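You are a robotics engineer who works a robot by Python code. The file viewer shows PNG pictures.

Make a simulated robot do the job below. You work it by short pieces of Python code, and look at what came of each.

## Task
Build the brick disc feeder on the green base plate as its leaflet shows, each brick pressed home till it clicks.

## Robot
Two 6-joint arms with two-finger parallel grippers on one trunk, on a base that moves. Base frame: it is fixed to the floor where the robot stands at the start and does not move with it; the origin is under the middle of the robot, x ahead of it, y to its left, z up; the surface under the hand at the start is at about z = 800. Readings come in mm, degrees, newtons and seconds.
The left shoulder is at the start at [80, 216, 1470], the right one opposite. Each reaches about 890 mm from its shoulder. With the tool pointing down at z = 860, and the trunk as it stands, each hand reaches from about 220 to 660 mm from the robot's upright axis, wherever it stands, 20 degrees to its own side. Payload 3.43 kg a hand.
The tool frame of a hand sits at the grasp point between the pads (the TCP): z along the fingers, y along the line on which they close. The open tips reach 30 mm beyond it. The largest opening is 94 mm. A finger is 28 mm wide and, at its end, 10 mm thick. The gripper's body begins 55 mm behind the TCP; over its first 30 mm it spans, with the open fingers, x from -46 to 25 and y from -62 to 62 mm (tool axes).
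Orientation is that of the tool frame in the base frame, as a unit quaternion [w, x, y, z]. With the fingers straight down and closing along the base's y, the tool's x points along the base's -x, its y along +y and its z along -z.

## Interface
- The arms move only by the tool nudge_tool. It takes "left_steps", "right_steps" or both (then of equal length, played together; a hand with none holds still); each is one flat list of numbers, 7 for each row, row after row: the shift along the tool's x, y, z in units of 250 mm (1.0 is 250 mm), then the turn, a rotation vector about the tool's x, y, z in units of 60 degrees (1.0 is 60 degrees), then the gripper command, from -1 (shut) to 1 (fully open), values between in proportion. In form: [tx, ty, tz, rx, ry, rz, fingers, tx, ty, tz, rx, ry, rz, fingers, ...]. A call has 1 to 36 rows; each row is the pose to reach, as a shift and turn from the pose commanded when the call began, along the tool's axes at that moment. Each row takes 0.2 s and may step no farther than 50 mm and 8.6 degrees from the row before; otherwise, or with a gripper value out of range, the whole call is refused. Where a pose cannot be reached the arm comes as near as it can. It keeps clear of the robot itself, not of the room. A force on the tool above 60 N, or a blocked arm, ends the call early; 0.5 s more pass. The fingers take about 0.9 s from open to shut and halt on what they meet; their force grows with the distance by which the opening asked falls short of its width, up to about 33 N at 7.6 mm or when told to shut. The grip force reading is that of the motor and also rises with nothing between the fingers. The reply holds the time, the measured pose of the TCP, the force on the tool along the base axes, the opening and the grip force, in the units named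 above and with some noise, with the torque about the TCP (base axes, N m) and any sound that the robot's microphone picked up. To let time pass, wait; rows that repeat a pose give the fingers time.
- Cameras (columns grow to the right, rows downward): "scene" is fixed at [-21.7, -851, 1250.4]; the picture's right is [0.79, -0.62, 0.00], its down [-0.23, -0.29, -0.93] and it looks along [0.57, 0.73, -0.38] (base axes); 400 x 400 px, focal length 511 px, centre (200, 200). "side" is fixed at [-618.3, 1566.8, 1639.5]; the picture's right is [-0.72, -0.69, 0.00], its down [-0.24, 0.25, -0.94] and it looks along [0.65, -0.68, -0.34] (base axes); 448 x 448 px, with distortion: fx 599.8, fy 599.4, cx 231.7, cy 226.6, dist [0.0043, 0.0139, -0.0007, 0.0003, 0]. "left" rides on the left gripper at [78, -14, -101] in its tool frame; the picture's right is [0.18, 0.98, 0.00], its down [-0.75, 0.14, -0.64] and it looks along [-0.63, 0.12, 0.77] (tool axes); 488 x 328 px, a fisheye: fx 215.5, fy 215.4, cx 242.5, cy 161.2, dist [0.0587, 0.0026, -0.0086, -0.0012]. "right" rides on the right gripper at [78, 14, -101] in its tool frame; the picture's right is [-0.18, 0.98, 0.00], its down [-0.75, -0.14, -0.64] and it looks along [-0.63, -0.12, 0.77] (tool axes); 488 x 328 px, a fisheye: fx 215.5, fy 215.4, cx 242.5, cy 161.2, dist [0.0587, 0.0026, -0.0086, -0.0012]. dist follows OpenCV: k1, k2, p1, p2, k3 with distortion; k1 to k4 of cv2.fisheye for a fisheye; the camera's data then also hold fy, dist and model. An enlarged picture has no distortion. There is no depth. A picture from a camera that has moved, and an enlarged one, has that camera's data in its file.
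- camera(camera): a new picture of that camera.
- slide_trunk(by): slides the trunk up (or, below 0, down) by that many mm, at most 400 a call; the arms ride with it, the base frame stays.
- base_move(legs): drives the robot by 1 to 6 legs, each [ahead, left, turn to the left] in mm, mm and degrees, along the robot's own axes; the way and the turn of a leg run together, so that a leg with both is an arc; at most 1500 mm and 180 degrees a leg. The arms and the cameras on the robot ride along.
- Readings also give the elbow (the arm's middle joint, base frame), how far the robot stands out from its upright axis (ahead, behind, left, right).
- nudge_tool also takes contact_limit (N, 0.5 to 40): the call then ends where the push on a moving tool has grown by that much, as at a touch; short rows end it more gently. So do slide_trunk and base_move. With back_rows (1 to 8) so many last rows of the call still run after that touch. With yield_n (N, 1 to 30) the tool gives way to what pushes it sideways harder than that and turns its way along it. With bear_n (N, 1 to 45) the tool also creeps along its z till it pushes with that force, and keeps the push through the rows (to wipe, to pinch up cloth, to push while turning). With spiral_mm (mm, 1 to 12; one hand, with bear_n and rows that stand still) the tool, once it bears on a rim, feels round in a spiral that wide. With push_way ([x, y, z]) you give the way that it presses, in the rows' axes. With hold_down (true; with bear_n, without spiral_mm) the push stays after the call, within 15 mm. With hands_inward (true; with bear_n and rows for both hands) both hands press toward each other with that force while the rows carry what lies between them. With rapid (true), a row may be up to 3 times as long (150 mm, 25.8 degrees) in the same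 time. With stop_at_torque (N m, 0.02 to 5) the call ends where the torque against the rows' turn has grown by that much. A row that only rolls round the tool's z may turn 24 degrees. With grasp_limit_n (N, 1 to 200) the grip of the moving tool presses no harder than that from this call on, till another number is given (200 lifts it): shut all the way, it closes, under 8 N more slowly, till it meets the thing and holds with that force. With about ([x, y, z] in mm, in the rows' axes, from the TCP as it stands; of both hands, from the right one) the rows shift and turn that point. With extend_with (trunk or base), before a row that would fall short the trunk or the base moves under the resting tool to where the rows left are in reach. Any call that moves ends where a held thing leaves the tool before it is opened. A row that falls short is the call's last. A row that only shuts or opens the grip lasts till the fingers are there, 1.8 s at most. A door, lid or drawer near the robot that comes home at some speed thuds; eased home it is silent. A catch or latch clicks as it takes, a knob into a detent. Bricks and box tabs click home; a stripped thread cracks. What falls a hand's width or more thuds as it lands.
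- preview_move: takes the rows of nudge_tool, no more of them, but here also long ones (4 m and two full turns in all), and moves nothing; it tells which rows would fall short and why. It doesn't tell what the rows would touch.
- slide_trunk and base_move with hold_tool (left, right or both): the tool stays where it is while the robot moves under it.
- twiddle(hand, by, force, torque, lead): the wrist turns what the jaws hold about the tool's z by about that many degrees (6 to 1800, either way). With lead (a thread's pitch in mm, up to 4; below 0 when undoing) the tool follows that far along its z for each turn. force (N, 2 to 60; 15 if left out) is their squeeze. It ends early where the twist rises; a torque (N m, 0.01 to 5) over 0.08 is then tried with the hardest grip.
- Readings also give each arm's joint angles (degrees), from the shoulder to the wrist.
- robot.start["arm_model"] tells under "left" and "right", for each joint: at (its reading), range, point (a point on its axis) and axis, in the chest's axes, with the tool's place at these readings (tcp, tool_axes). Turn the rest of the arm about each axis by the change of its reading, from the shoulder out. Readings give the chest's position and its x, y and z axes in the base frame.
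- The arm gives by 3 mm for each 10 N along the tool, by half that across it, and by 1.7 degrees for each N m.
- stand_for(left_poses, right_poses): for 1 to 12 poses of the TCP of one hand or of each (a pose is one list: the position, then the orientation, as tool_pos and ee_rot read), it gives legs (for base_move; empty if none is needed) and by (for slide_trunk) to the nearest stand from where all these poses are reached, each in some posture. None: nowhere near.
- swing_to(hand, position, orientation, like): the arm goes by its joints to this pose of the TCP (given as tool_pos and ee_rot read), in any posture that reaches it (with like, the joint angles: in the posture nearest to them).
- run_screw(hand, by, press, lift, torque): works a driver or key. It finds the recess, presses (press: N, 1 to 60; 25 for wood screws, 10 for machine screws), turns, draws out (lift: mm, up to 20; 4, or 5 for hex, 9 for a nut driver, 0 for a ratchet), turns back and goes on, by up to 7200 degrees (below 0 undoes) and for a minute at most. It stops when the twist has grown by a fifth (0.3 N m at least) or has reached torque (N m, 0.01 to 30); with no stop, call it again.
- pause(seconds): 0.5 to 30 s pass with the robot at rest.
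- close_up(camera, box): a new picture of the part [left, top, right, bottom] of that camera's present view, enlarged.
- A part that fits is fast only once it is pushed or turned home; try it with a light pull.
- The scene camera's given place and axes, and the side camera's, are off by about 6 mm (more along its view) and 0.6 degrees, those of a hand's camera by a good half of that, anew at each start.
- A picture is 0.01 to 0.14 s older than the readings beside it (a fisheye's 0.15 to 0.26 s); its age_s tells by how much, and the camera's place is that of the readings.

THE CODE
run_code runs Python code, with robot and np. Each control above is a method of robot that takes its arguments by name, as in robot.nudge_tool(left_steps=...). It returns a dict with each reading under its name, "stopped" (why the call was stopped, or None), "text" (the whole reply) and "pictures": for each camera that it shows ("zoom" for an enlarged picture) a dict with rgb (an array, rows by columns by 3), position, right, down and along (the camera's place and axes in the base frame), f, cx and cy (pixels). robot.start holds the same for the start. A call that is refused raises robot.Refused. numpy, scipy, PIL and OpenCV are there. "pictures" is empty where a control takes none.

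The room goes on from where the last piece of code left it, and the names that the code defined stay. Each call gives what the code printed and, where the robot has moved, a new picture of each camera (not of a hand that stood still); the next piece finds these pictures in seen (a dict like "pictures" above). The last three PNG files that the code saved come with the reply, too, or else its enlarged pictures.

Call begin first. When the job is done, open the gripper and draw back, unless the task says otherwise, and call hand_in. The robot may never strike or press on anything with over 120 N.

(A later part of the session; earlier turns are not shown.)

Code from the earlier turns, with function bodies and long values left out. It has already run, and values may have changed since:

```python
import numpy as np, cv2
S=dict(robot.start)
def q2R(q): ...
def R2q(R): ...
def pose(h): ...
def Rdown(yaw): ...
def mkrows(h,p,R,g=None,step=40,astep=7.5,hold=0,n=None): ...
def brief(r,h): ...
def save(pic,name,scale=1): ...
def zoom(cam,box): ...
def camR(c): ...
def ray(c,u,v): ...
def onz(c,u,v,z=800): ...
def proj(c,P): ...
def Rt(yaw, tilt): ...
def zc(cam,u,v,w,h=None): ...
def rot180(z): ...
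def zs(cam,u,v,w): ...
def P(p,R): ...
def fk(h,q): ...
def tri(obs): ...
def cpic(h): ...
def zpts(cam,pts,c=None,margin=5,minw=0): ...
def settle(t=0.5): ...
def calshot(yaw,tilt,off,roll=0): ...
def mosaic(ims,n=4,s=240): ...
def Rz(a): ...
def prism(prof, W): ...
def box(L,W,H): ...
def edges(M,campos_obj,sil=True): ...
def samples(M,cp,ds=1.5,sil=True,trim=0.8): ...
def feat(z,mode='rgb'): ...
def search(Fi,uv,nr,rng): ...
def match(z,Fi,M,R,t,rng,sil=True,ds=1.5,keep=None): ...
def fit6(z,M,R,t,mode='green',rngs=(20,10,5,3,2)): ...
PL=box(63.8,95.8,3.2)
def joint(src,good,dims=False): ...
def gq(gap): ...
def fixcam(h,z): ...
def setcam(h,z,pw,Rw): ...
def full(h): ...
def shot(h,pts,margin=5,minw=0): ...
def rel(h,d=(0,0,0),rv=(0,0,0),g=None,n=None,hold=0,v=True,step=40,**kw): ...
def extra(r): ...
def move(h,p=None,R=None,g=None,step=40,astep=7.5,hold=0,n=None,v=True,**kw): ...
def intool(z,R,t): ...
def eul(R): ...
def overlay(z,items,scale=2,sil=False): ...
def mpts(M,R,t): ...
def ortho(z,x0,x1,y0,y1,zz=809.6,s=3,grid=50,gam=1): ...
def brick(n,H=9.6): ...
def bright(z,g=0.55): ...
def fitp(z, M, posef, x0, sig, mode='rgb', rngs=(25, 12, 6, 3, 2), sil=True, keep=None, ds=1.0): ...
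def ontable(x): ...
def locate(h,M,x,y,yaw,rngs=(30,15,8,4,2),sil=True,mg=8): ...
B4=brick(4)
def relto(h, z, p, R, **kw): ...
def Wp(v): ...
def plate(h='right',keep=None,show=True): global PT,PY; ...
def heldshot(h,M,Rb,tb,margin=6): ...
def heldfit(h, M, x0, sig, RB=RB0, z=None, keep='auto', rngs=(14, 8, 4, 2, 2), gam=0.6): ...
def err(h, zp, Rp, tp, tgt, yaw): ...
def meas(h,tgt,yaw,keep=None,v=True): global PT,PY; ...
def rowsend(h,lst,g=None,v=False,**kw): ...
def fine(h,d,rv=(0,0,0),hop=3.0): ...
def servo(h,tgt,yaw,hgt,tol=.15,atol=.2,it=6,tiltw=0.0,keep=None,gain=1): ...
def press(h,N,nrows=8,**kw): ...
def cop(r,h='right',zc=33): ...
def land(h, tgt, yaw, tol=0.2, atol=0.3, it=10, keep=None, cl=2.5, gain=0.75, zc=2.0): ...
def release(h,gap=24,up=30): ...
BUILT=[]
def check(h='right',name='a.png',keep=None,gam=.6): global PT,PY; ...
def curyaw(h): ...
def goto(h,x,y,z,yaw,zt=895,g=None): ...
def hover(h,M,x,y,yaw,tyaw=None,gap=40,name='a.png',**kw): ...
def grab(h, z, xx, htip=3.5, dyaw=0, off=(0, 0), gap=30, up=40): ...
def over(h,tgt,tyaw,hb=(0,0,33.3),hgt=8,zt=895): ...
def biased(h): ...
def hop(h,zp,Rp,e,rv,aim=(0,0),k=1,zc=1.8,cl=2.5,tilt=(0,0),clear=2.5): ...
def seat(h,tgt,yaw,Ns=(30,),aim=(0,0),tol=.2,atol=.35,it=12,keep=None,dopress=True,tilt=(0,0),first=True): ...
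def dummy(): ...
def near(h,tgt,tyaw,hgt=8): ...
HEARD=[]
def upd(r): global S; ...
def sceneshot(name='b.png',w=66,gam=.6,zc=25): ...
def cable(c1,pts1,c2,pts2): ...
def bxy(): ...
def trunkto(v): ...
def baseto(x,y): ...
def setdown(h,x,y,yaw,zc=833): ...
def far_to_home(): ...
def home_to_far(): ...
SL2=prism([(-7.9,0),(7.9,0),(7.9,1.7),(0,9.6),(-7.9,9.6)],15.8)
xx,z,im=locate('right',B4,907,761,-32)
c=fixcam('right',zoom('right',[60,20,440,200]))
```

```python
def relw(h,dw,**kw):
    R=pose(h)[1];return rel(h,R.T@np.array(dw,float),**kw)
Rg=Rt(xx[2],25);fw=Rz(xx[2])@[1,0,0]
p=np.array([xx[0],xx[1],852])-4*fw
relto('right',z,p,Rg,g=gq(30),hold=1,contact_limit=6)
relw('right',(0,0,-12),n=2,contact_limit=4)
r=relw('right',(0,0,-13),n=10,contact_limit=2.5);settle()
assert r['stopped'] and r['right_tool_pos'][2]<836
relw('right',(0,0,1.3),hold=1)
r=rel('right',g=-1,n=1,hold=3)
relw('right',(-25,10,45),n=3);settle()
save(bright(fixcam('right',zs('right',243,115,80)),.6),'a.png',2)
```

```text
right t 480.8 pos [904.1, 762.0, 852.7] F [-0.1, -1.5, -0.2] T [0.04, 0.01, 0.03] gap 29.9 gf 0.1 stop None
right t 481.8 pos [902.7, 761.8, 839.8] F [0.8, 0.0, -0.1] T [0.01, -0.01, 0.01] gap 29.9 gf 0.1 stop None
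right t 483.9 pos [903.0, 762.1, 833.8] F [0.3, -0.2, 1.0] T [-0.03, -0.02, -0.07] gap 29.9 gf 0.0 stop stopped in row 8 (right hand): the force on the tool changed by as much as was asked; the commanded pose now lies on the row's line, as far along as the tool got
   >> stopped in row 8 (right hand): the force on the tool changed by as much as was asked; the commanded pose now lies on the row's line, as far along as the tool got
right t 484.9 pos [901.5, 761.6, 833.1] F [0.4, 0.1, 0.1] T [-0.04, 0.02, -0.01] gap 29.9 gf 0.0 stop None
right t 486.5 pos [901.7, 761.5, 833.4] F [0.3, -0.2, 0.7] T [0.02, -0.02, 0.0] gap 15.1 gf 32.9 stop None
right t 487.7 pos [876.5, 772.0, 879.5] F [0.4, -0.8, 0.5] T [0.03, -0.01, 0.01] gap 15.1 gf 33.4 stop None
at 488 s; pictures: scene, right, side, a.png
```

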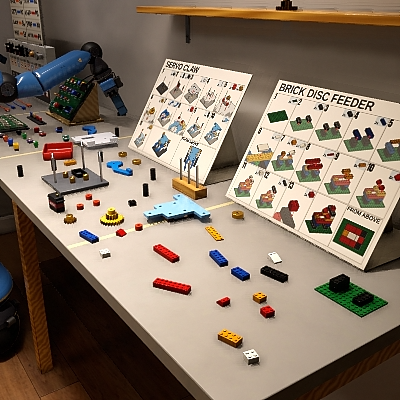

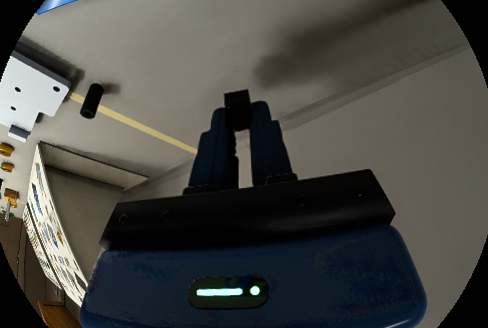

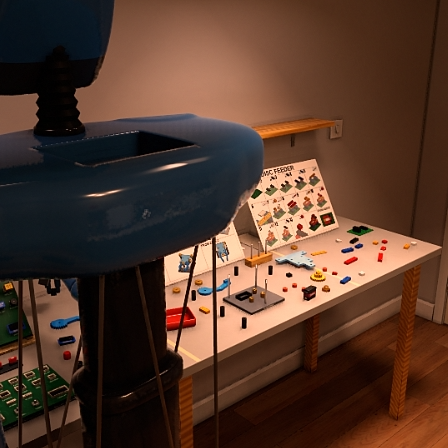

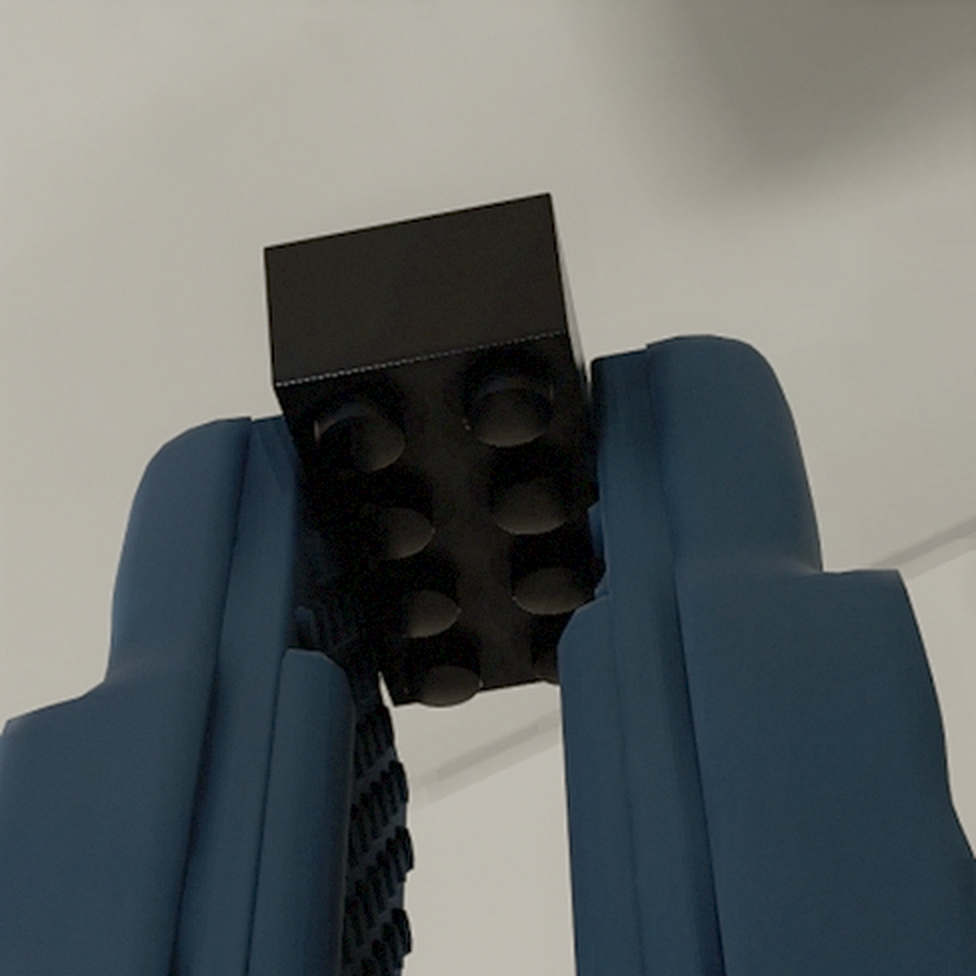

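```python
move('right',[780,780,900],Rt(-15,22),v=False)
trunkto(-70)
move('right',[730,780,1015],Rt(-5,32),v=False)
move('right',bxy()+[400,-240,1005],Rt(0,34),v=False)
baseto(50,1070);baseto(50,-60)
move('right',[485,-465,900],Rt(0,25),v=False)
move('right',[485,-465,843],Rt(0,25),hold=1)
r=relw('right',(0,0,-15),n=10,contact_limit=2.5);settle();assert r['stopped']
rel('right',g=gq(32),n=1,hold=2);relw('right',(0,0,45),n=3)
xx,z=hover('right',B4,489,-465,0)
```

```text
base [48.4, 1070.0, 0.1] 
base [41.0, -52.7, -0.1] 
right t 508.5 pos [484.8, -464.8, 842.7] F [0.4, -0.2, 0.2] T [0.05, 0.0, -0.01] gap 15.1 gf 33.5 stop None
right t 510.7 pos [486.7, -463.8, 834.8] F [0.4, -0.2, 0.8] T [-0.02, 0.0, -0.02] gap 15.1 gf 32.3 stop stopped in row 9 (right hand): the force on the tool changed by as much as was asked; the commanded pose now lies on the row's line, as far along as the tool got
   >> stopped in row 9 (right hand): the force on the tool changed by as much as was asked; the commanded pose now lies on the row's line, as far along as the tool got
right t 512.4 pos [486.7, -463.8, 834.5] F [0.6, 0.2, 0.4] T [0.01, 0.01, -0.01] gap 32.1 gf 0.1 stop None
right t 513.4 pos [485.0, -462.9, 879.5] F [-0.6, -0.1, -0.2] T [0.03, 0.0, 0.02] gap 32.1 gf 0.0 stop None
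located [ 489.82 -464.35   -0.32  800.09] med 0.73 inl 0.62
at 517 s; pictures: scene, right, left, side, a.png
```

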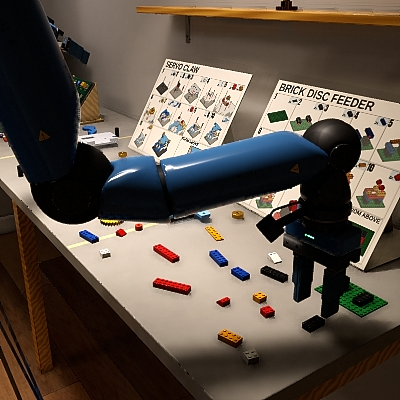

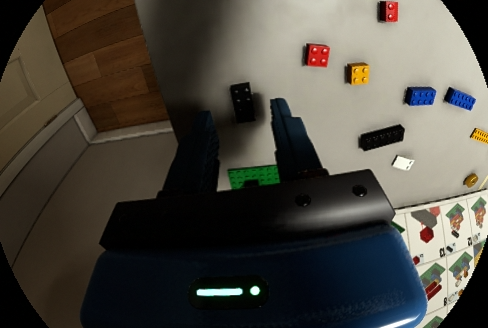

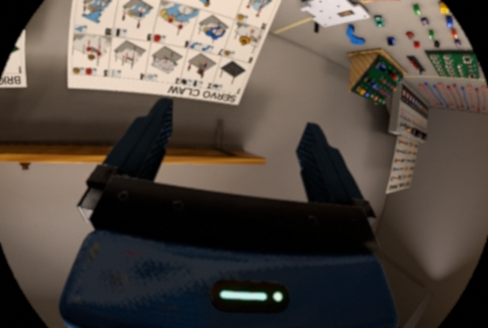

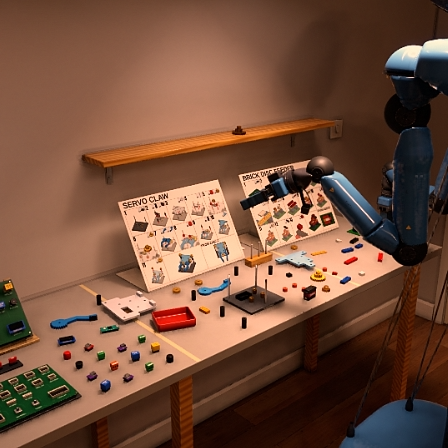

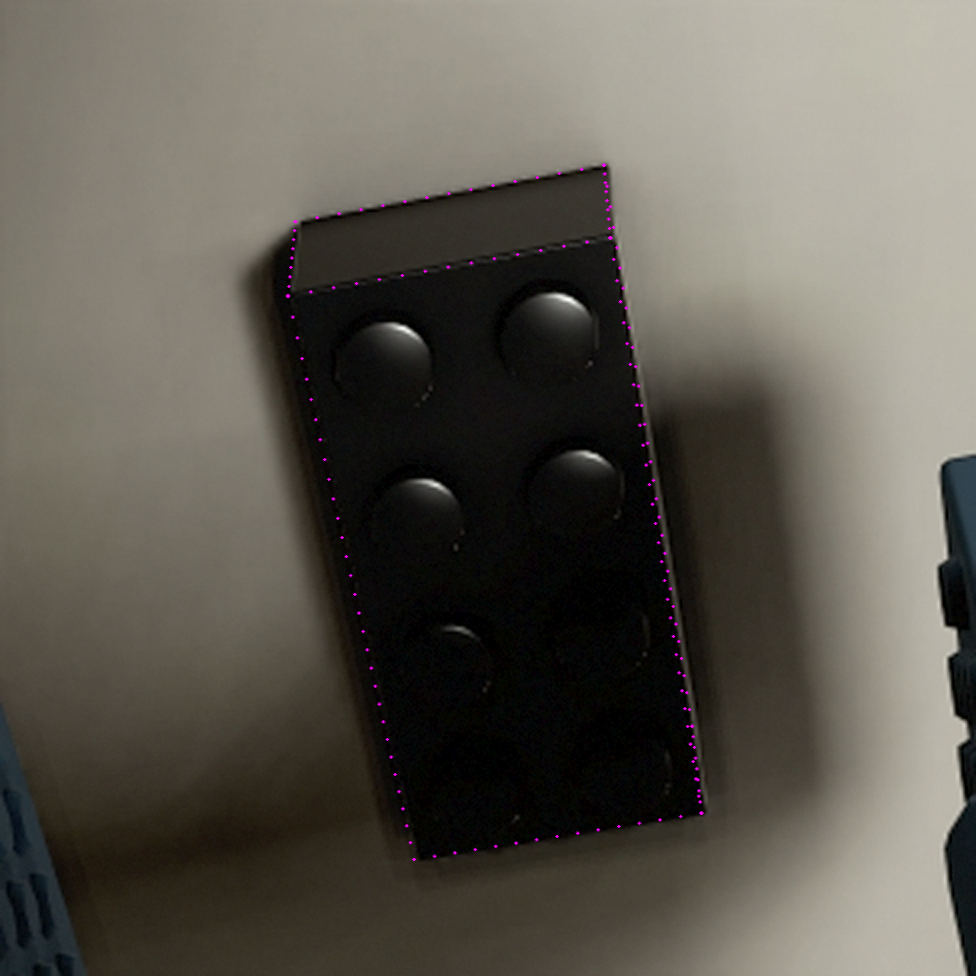

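```python
def seat(h,tgt,yaw,Ns=(30,37,43),aim=(0,0),tol=.2,atol=.35,it=12,keep=None,dopress=True,tilt=(0,0),zmax=3.2):
    hs=[];zp,Rp,tp,e,rv=meas(h,tgt,yaw,keep);n0=len(HEARD)
    for i in range(it):
        if abs(e[:2]).max()>6: print('far off');return False
        k=1 if (i==0 or abs(e[:2]-aim).max()>1) else .7
        hop(h,zp,Rp,e,rv,aim,k,tilt=tilt)
        zp,Rp,tp,e,rv=meas(h,tgt,yaw,keep);hs.append(e[2])
        if len(HEARD)>n0: return True
        if e[2]>zmax: print('touch too high');return False
        near=abs(e[:2]-aim).max()
        if (near<tol and abs(rv[2])<atol) or (near<.6 and (e[2]<max(hs)-.25 or e[2]<1.42)):
            if not dopress: return True
            return drive(h,tgt,yaw,Ns,keep)
    return False
def drive(h,tgt,yaw,Ns,keep=None):
    n0=len(HEARD)
    for N in Ns:
        r=rel(h,hold=7,n=1,bear_n=N,v=False);settle();print('   F',r[h+'_force'],'cop',cop(r));zp,Rp,tp,e,rv=meas(h,tgt,yaw,keep)
        if len(HEARD)>n0: return True
    return False
grab('right',z,xx,htip=2.5)
T=([0,-24,12.8],0)
over('right',[-10,0,22.4],0,hgt=10)
hx,im=heldfit('right',B4,[0.8,0,32.2,0,0,0],[2,.3,.7,.2,.3,.3],rngs=(24,14,8,4,2,2));save(im,'a.png');biased('right')
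zp,Rp,tp,e,rv=meas('right',*T)
```

```text
touch [489.8, -464.1, 829.9] True
grip 14.6 33.0 [-0.5, 0.4, 0.0]
lifted 14.6 [0.0, -0.6, -0.6]
held [ 0.58  0.01 31.97 -0.11  0.61  0.05] med 0.19 inl 0.90 sd [0.08 0.06 0.12 0.17 0.12 0.16]
 e [-10.34  24.99  20.97] rv [0.19 0.69 0.02] plate [ 597.13 -449.26   -2.87  799.91] med 0.09 inl 0.81 [587.4, -447.0, 865.7] 526.2
at 526 s; pictures: scene, right, side, a.png
```

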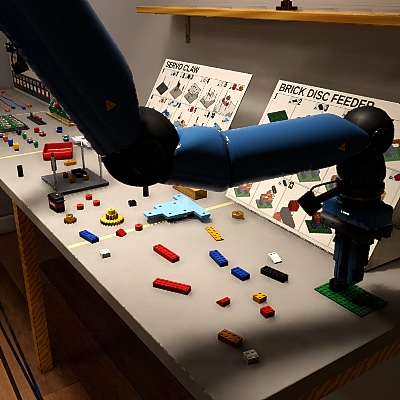

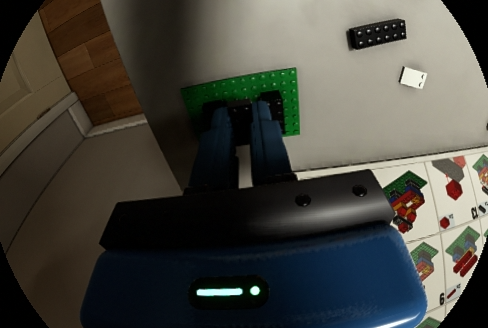

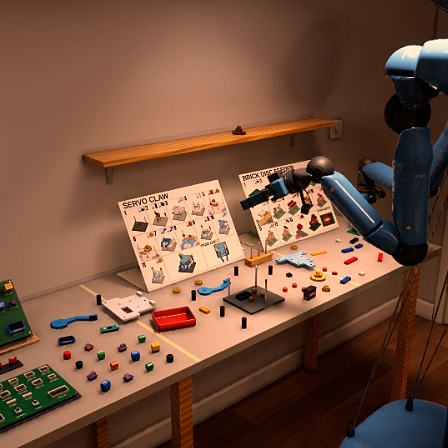

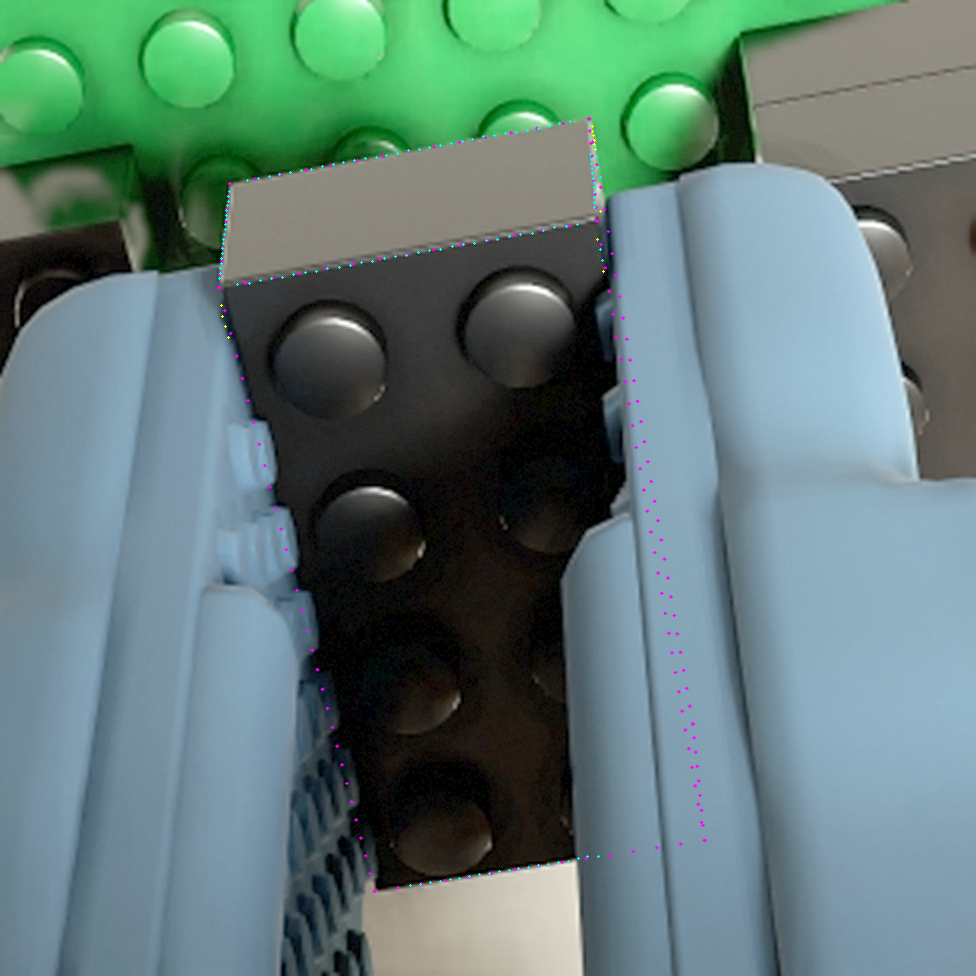

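```python
near('right',T[0],0)
ok=seat('right',*T);print(ok)
if ok:
    release('right');BUILT.append((B4,*T));rel('right',(-15,0,-10),g=gq(50),v=False);check(name='b.png')
    B6=brick(6);xx,z=hover('right',B6,510,-226,77)
```

```text
e [ 1.3  -0.62  7.78] rv [ 0.31  0.79 -0.48] plate [ 597.93 -448.93   -2.84  801.3 ] med 0.08 inl 0.87 [598.6, -474.2, 854.3] 528.4
 e [-0.09 -0.02  1.42] rv [ 0.32  0.82 -0.2 ] plate [ 597.93 -448.67   -2.62  800.07] med 0.06 inl 0.90 [597.5, -472.4, 846.7] 531.7
   **  533.5 heard: click
   >> heard: click
   F [-3.4, 1.4, 29.1] cop [0.1 0.1]
 e [-0.07 -0.03 -0.05] rv [ 0.02  0.42 -0.23] plate [ 596.75 -448.82   -2.57  799.63] med 0.06 inl 0.87 [596.2, -472.7, 844.5] 534.0
True
released [-1.3, -0.3, 1.1] [0.2, -0.7, 0.9] 23.5
plate [ 597.06 -448.9    -2.62  800.21    0.08    0.18] med 0.11 inl 0.98 sd [0.03 0.03 0.04 0.07 0.11 0.09]
located [ 508.46 -225.6    75.79  799.6 ] med 0.33 inl 0.75
at 544 s; pictures: scene, right, side, b.png, a.png
```

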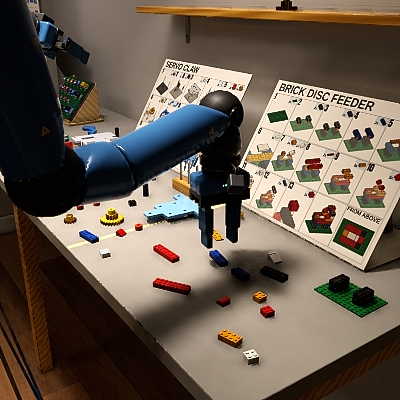

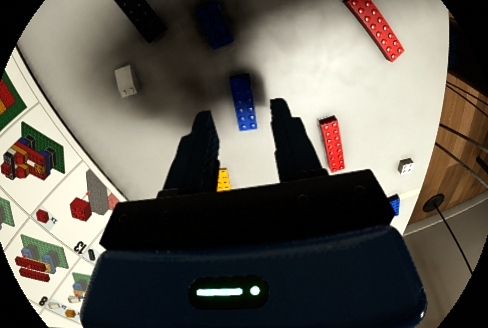

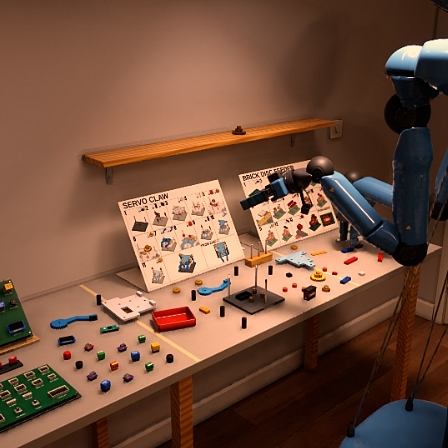

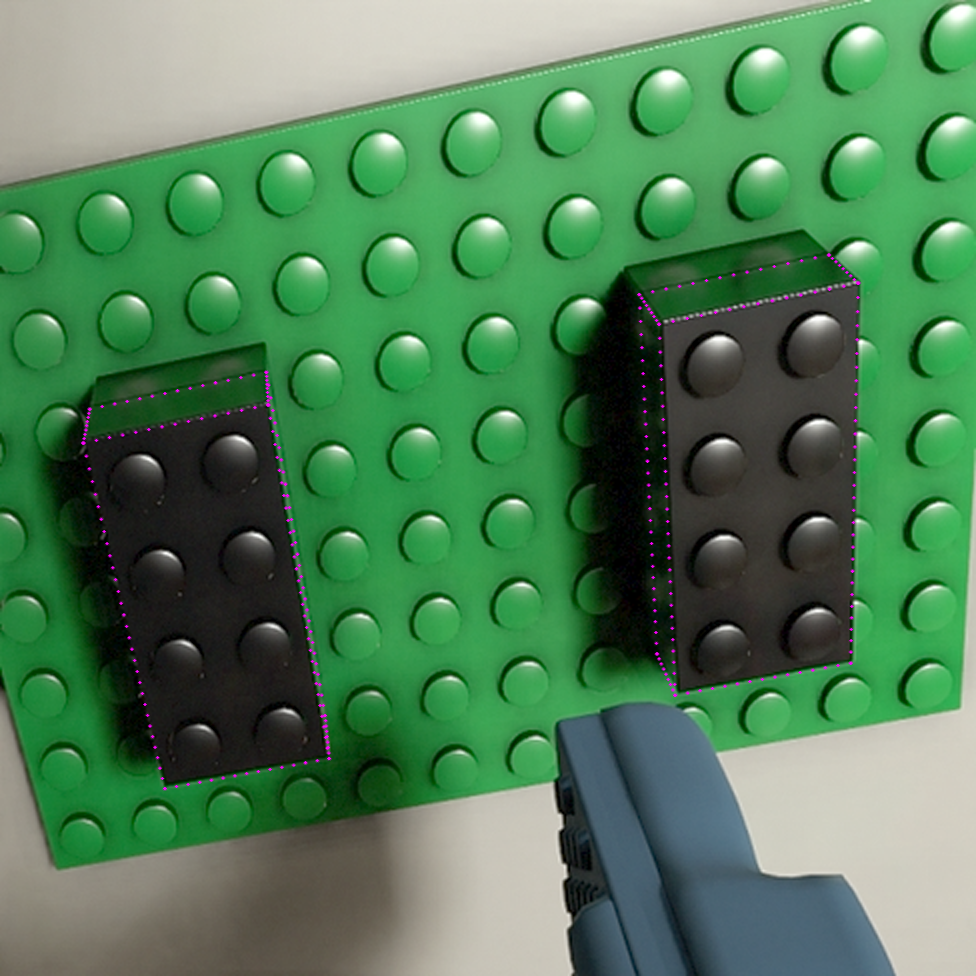

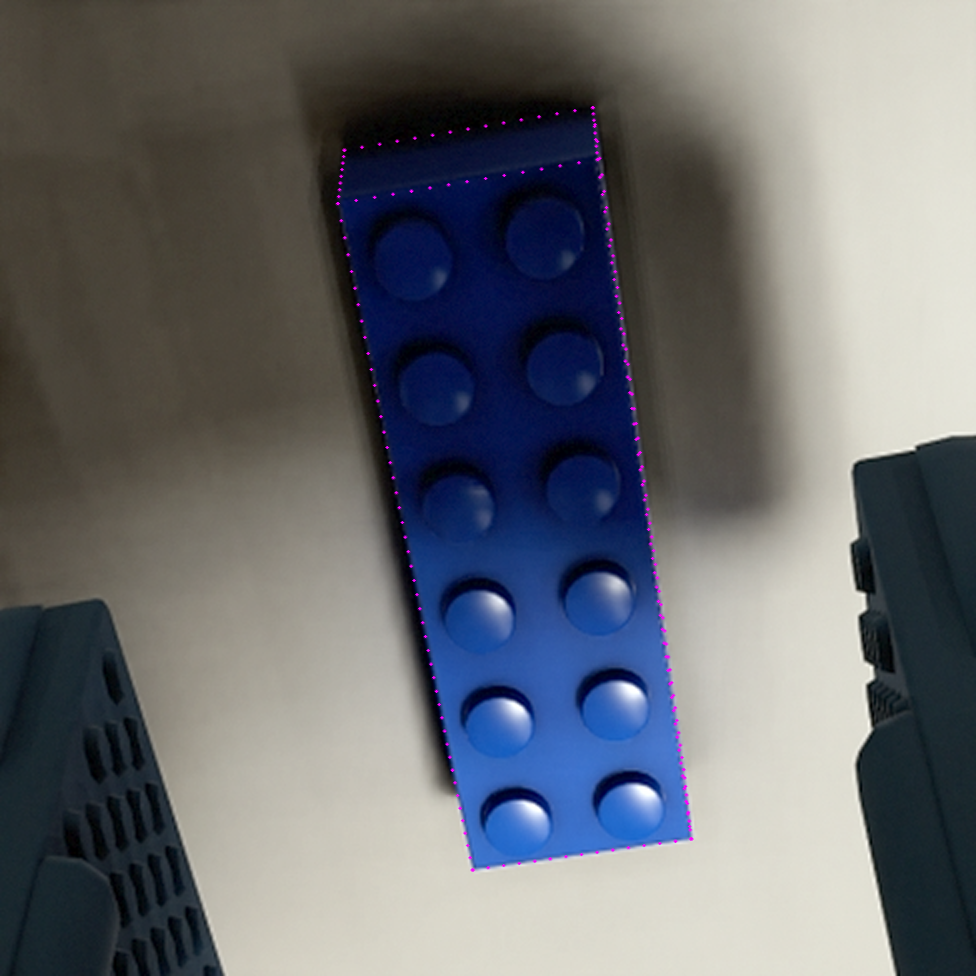

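```python
grab('right',z,xx,htip=2.8)
T=([0,24,22.4],0)
over('right',T[0],0,hb=(0.8,0,32.4),hgt=10)
hx,im=heldfit('right',B6,[0.8,0,32.4,0,0,0],[2,.3,.7,.2,.3,.3],rngs=(24,14,8,4,2,2),gam=.8);save(im,'a.png');biased('right')
zp,Rp,tp,e,rv=meas('right',*T);save(overlay(bright(zp,.7),[(PL,Rp,tp,(255,0,255))]),'b.png')
```

```text
touch [508.5, -224.8, 829.6] True
grip 14.7 32.7 [-0.6, 0.4, 0.6]
lifted 14.7 [0.4, 0.6, 0.6]
held [ 0.62  0.02 31.92  0.27 -0.06 -0.04] med 0.26 inl 0.74 sd [0.09 0.06 0.15 0.16 0.2  0.17]
 e [ 0.39  0.21 11.24] rv [-0.17 -0.11  0.2 ] plate [ 596.89 -448.23   -2.67  800.23] med 0.15 inl 0.80 [598.8, -424.6, 866.3] 555.4
at 555 s; pictures: scene, right, side, a.png, b.png
```

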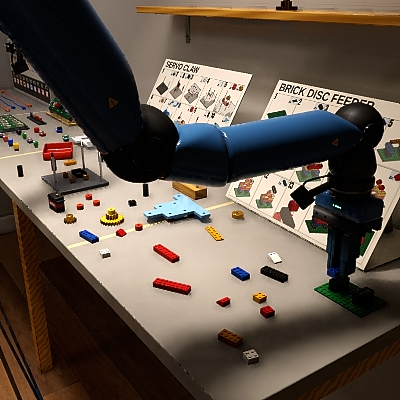

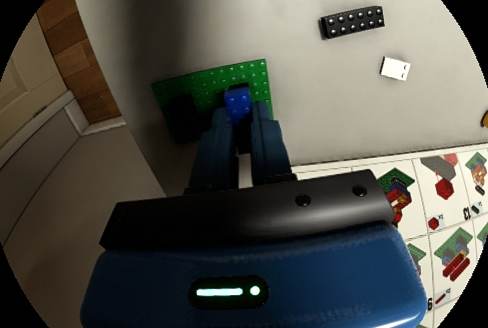

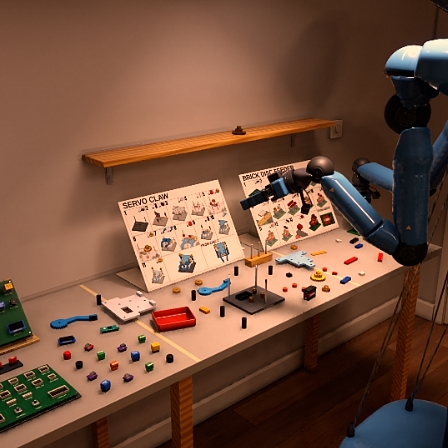

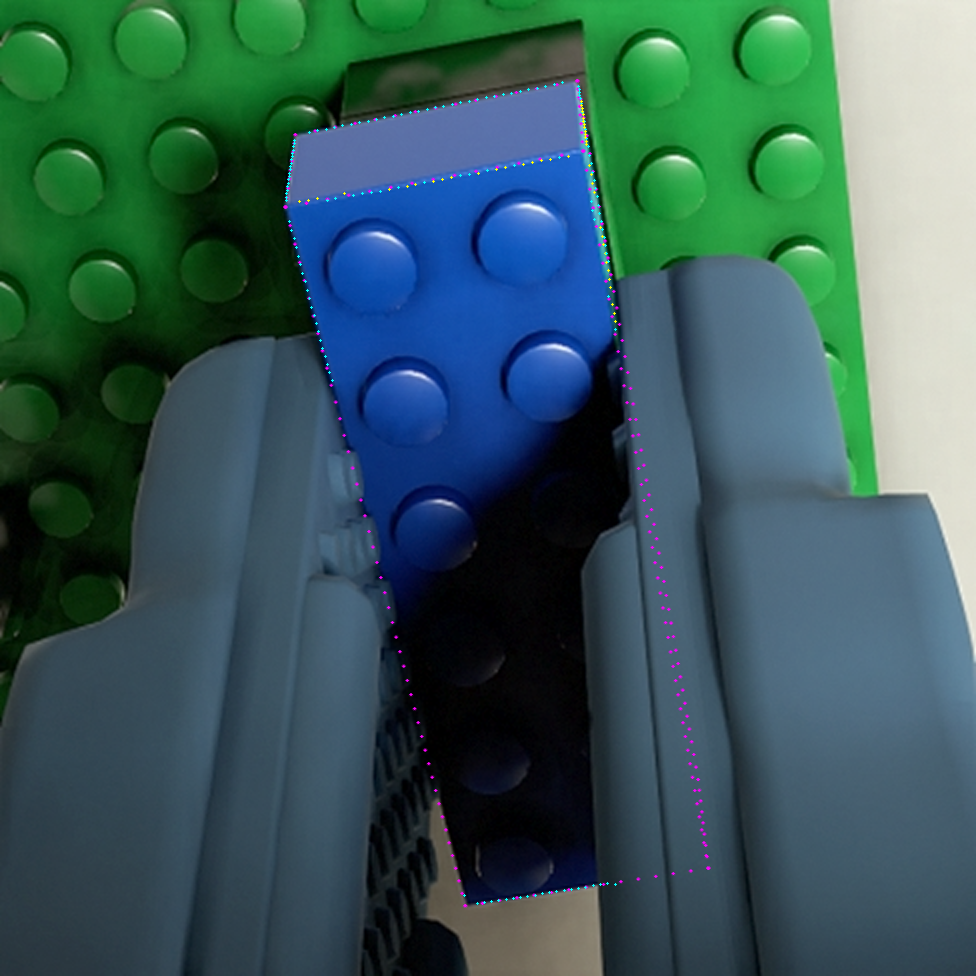

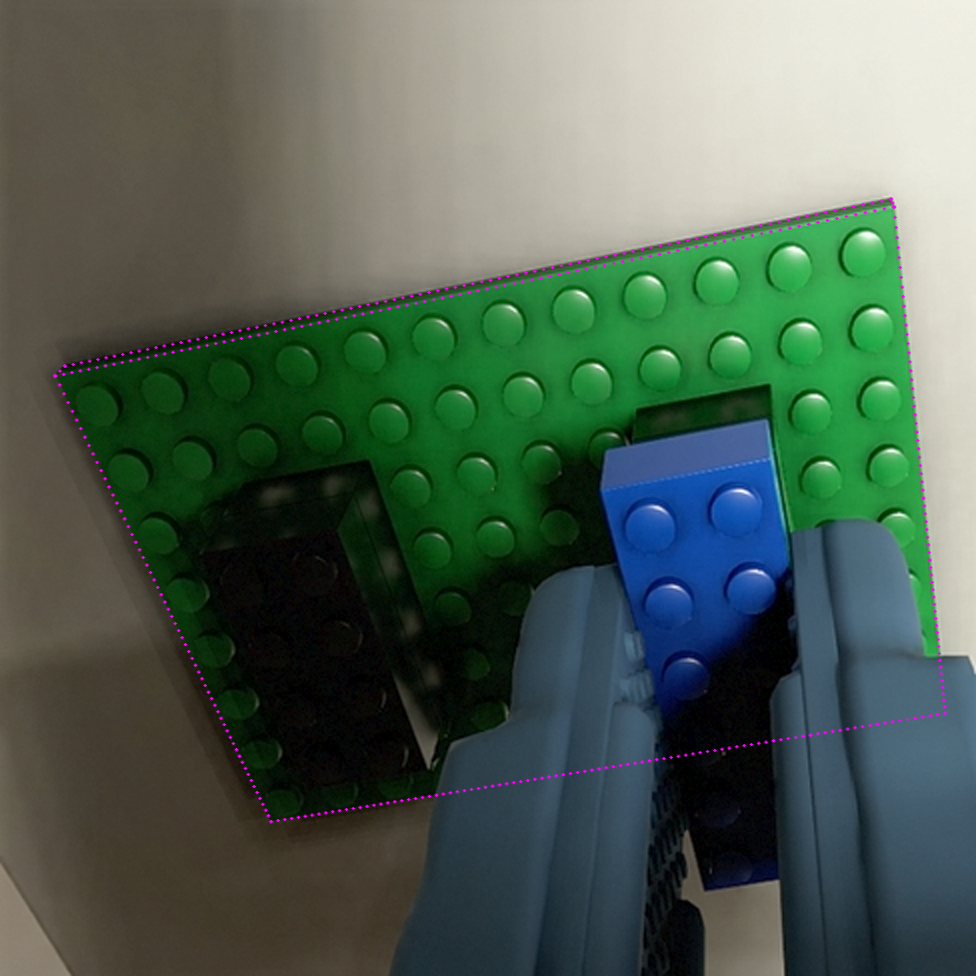

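```python
ok=seat('right',*T);print(ok);dummy()
if ok:
    release('right');BUILT.append((B6,*T));rel('right',(-15,0,-10),g=gq(50),v=False);check(name='a.png')
```

```text
e [ 0.35  0.3  11.41] rv [-0.16 -0.12  0.21] plate [ 596.91 -448.33   -2.68  800.07] med 0.16 inl 0.80 [598.8, -424.6, 866.3] 555.4
 e [0.5  0.1  1.98] rv [-0.22  0.03 -0.12] plate [ 596.64 -449.34   -2.69  800.28] med 0.19 inl 0.80 [598.6, -424.7, 856.9] 558.6
 e [ 0.5  -0.55  1.92] rv [-0.21  0.04 -0.16] plate [ 596.99 -448.78   -2.64  800.03] med 0.16 inl 0.81 [599.5, -424.5, 856.2] 562.0
 e [-0.21  0.13  1.62] rv [-0.21  0.01 -0.1 ] plate [ 596.91 -448.85   -2.71  800.35] med 0.20 inl 0.76 [598.2, -423.8, 856.7] 565.4
   **  567.1 heard: click
   >> heard: click
   F [-4.2, 1.1, 29.2] cop [-1.8  0.8]
 e [-0.23  0.08  0.52] rv [-0.25 -0.36 -0.07] plate [ 597.63 -448.55   -2.66  800.56] med 0.16 inl 0.79 [597.9, -424.2, 855.8] 567.6
True
released [0.3, 1.0, 2.0] [-0.4, -0.1, 0.2] 23.6
plate [ 596.55 -447.55   -2.71  799.54   -0.13    0.13] med 0.13 inl 0.94 sd [0.03 0.02 0.04 0.09 0.12 0.11]
at 573 s; pictures: scene, right, side, a.png
```

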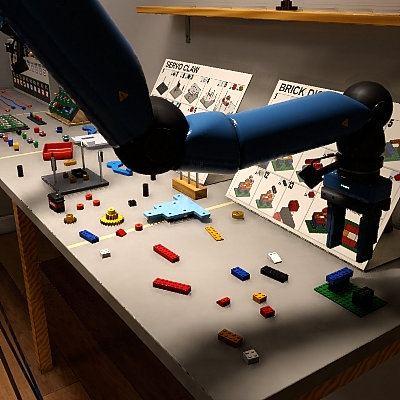

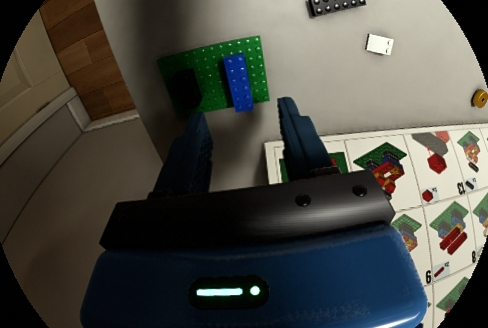

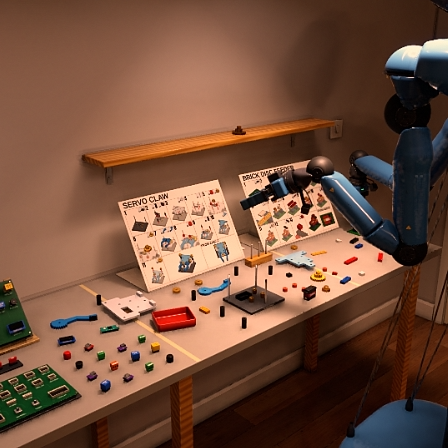

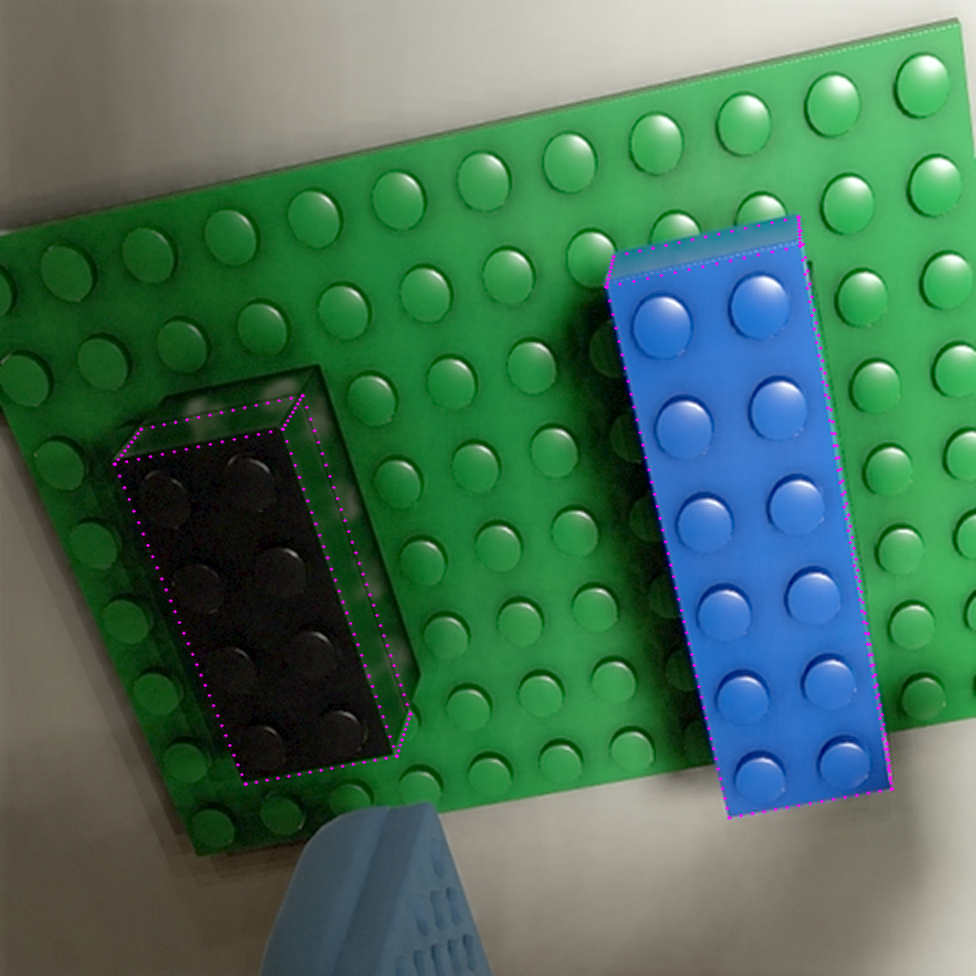

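```python
goto('right',430,-150,895,60)
xx,z=hover('right',B6,365,4,96)
```

```text
located [363.5    4.54  95.62 799.7 ] med 0.32 inl 0.77
at 579 s; pictures: scene, right, side, a.png
```

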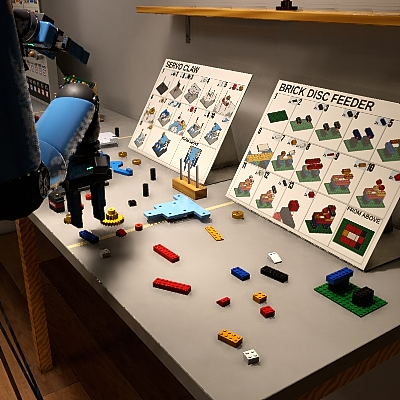

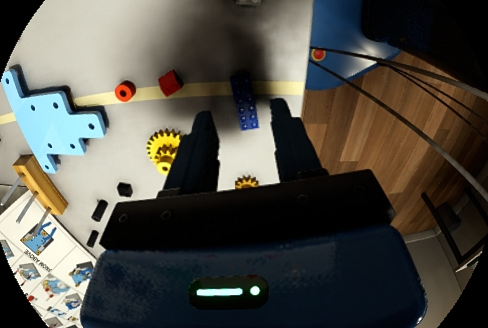

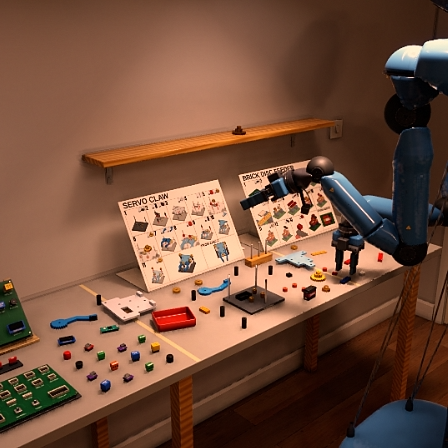

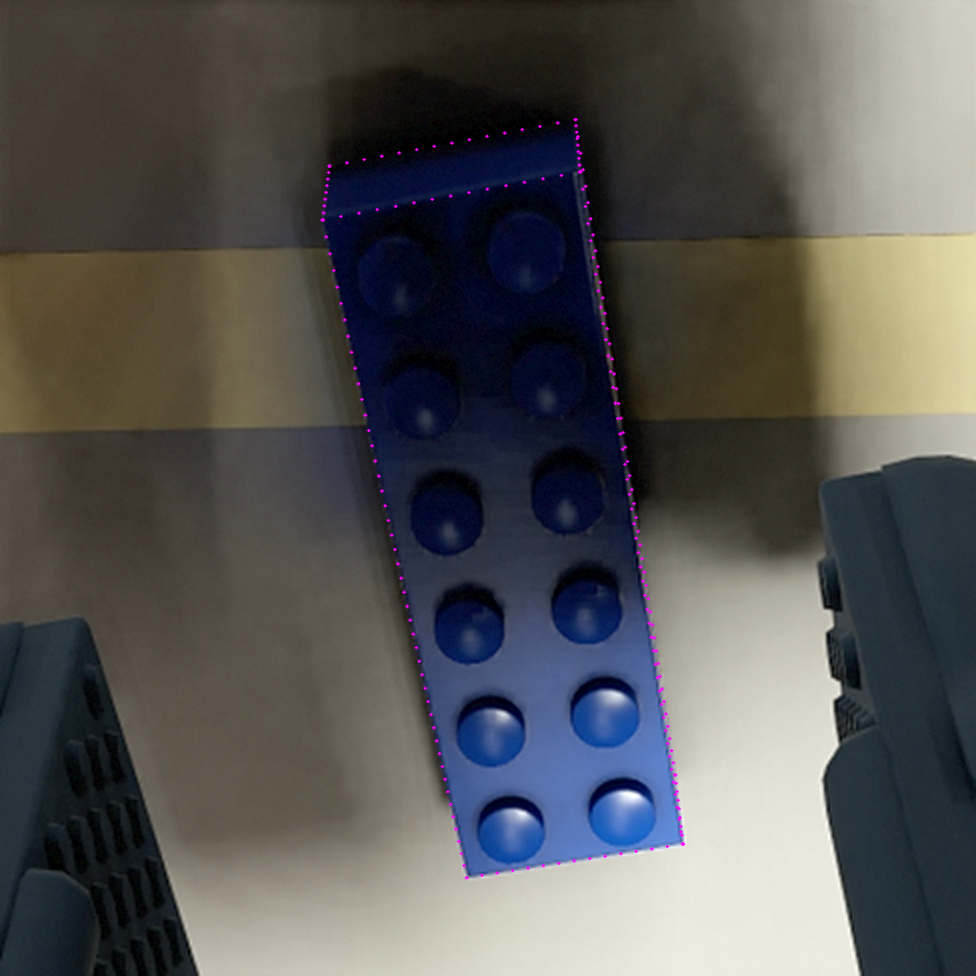

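```python
grab('right',z,xx,htip=2.8)
goto('right',430,-150,895,60)
T=([0,-24,22.4],0)
over('right',T[0],0,hb=(0.8,0,32.4),hgt=10)
hx,im=heldfit('right',B6,[0.8,0,32.4,0,0,0],[2,.3,.7,.2,.3,.3],rngs=(24,14,8,4,2,2),gam=.8);save(im,'a.png');biased('right')
zp,Rp,tp,e,rv=meas('right',*T)
```

```text
touch [364.9, 3.3, 830.4] True
grip 14.6 32.9 [-0.2, 0.6, 0.8]
lifted 14.6 [0.3, 0.2, 0.2]
held [ 0.35  0.12 32.01 -0.15  0.13 -0.04] med 0.18 inl 0.81 sd [0.08 0.04 0.13 0.13 0.17 0.11]
 e [1.67 1.59 9.74] rv [0.25 0.07 0.32] plate [ 595.75 -448.81   -2.74  800.53] med 0.09 inl 0.85 [596.8, -471.7, 865.3] 592.7
at 593 s; pictures: scene, right, side, a.png
```

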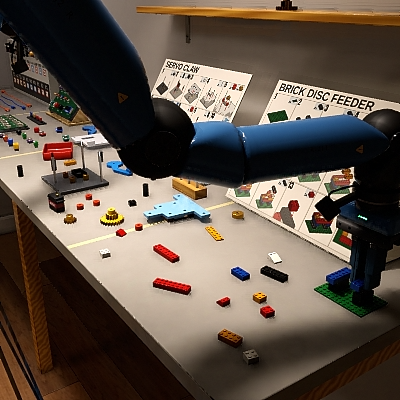

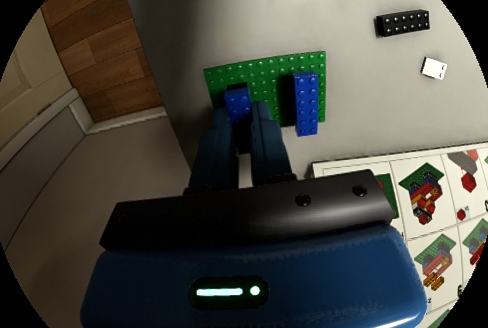

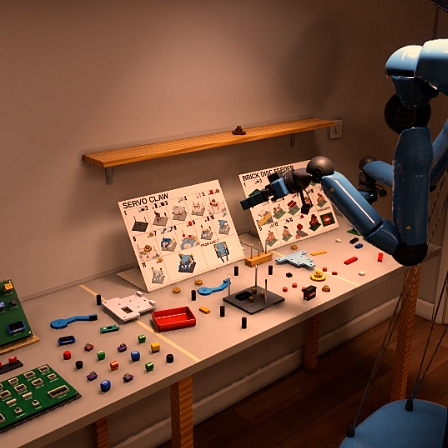

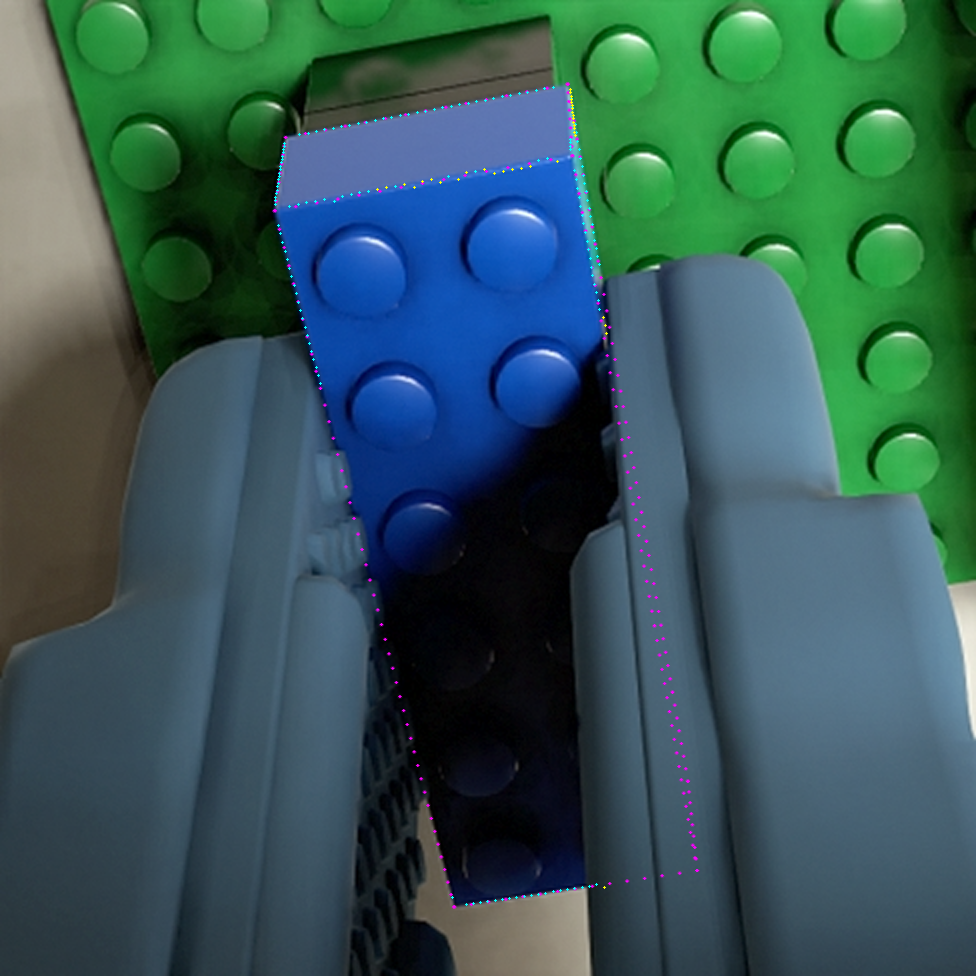

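```python
ok=seat('right',*T,aim=(-.1,.05));print(ok);dummy()
if ok:
    release('right');BUILT.append((B6,*T));rel('right',(-15,0,-10),g=gq(50),v=False);check(name='b.png')
    P8=brick(8,3.2);xx,z=hover('right',P8,568,-134,73)
    sceneshot('c.png')
```

```text
e [1.7  1.56 9.62] rv [0.24 0.08 0.32] plate [ 595.73 -448.78   -2.75  800.65] med 0.09 inl 0.82 [596.8, -471.7, 865.3] 592.7
 e [-0.17  0.07  1.74] rv [ 0.19  0.12 -0.08] plate [ 596.07 -448.45   -2.78  800.43] med 0.08 inl 0.83 [595.2, -472.3, 857.4] 596.1
   **  598.0 heard: click
   >> heard: click
   F [-5.5, 0.7, 29.9] cop [-0.6  0.2]
 e [-0.1   0.05  0.11] rv [-0.03 -0.2  -0.16] plate [ 597.51 -448.47   -2.7   799.74] med 0.09 inl 0.81 [596.9, -472.5, 854.2] 598.6
True
released [0.3, 0.0, 0.8] [0.2, 1.0, 0.7] 23.6
plate [ 595.96 -448.57   -2.75  800.59    0.02    0.12] med 0.13 inl 0.91 sd [0.03 0.03 0.04 0.07 0.12 0.1 ]
located [ 572.52 -134.23   72.68  799.51] med 0.20 inl 0.97
at 608 s; pictures: scene, right, side, b.png, a.png, c.png
```

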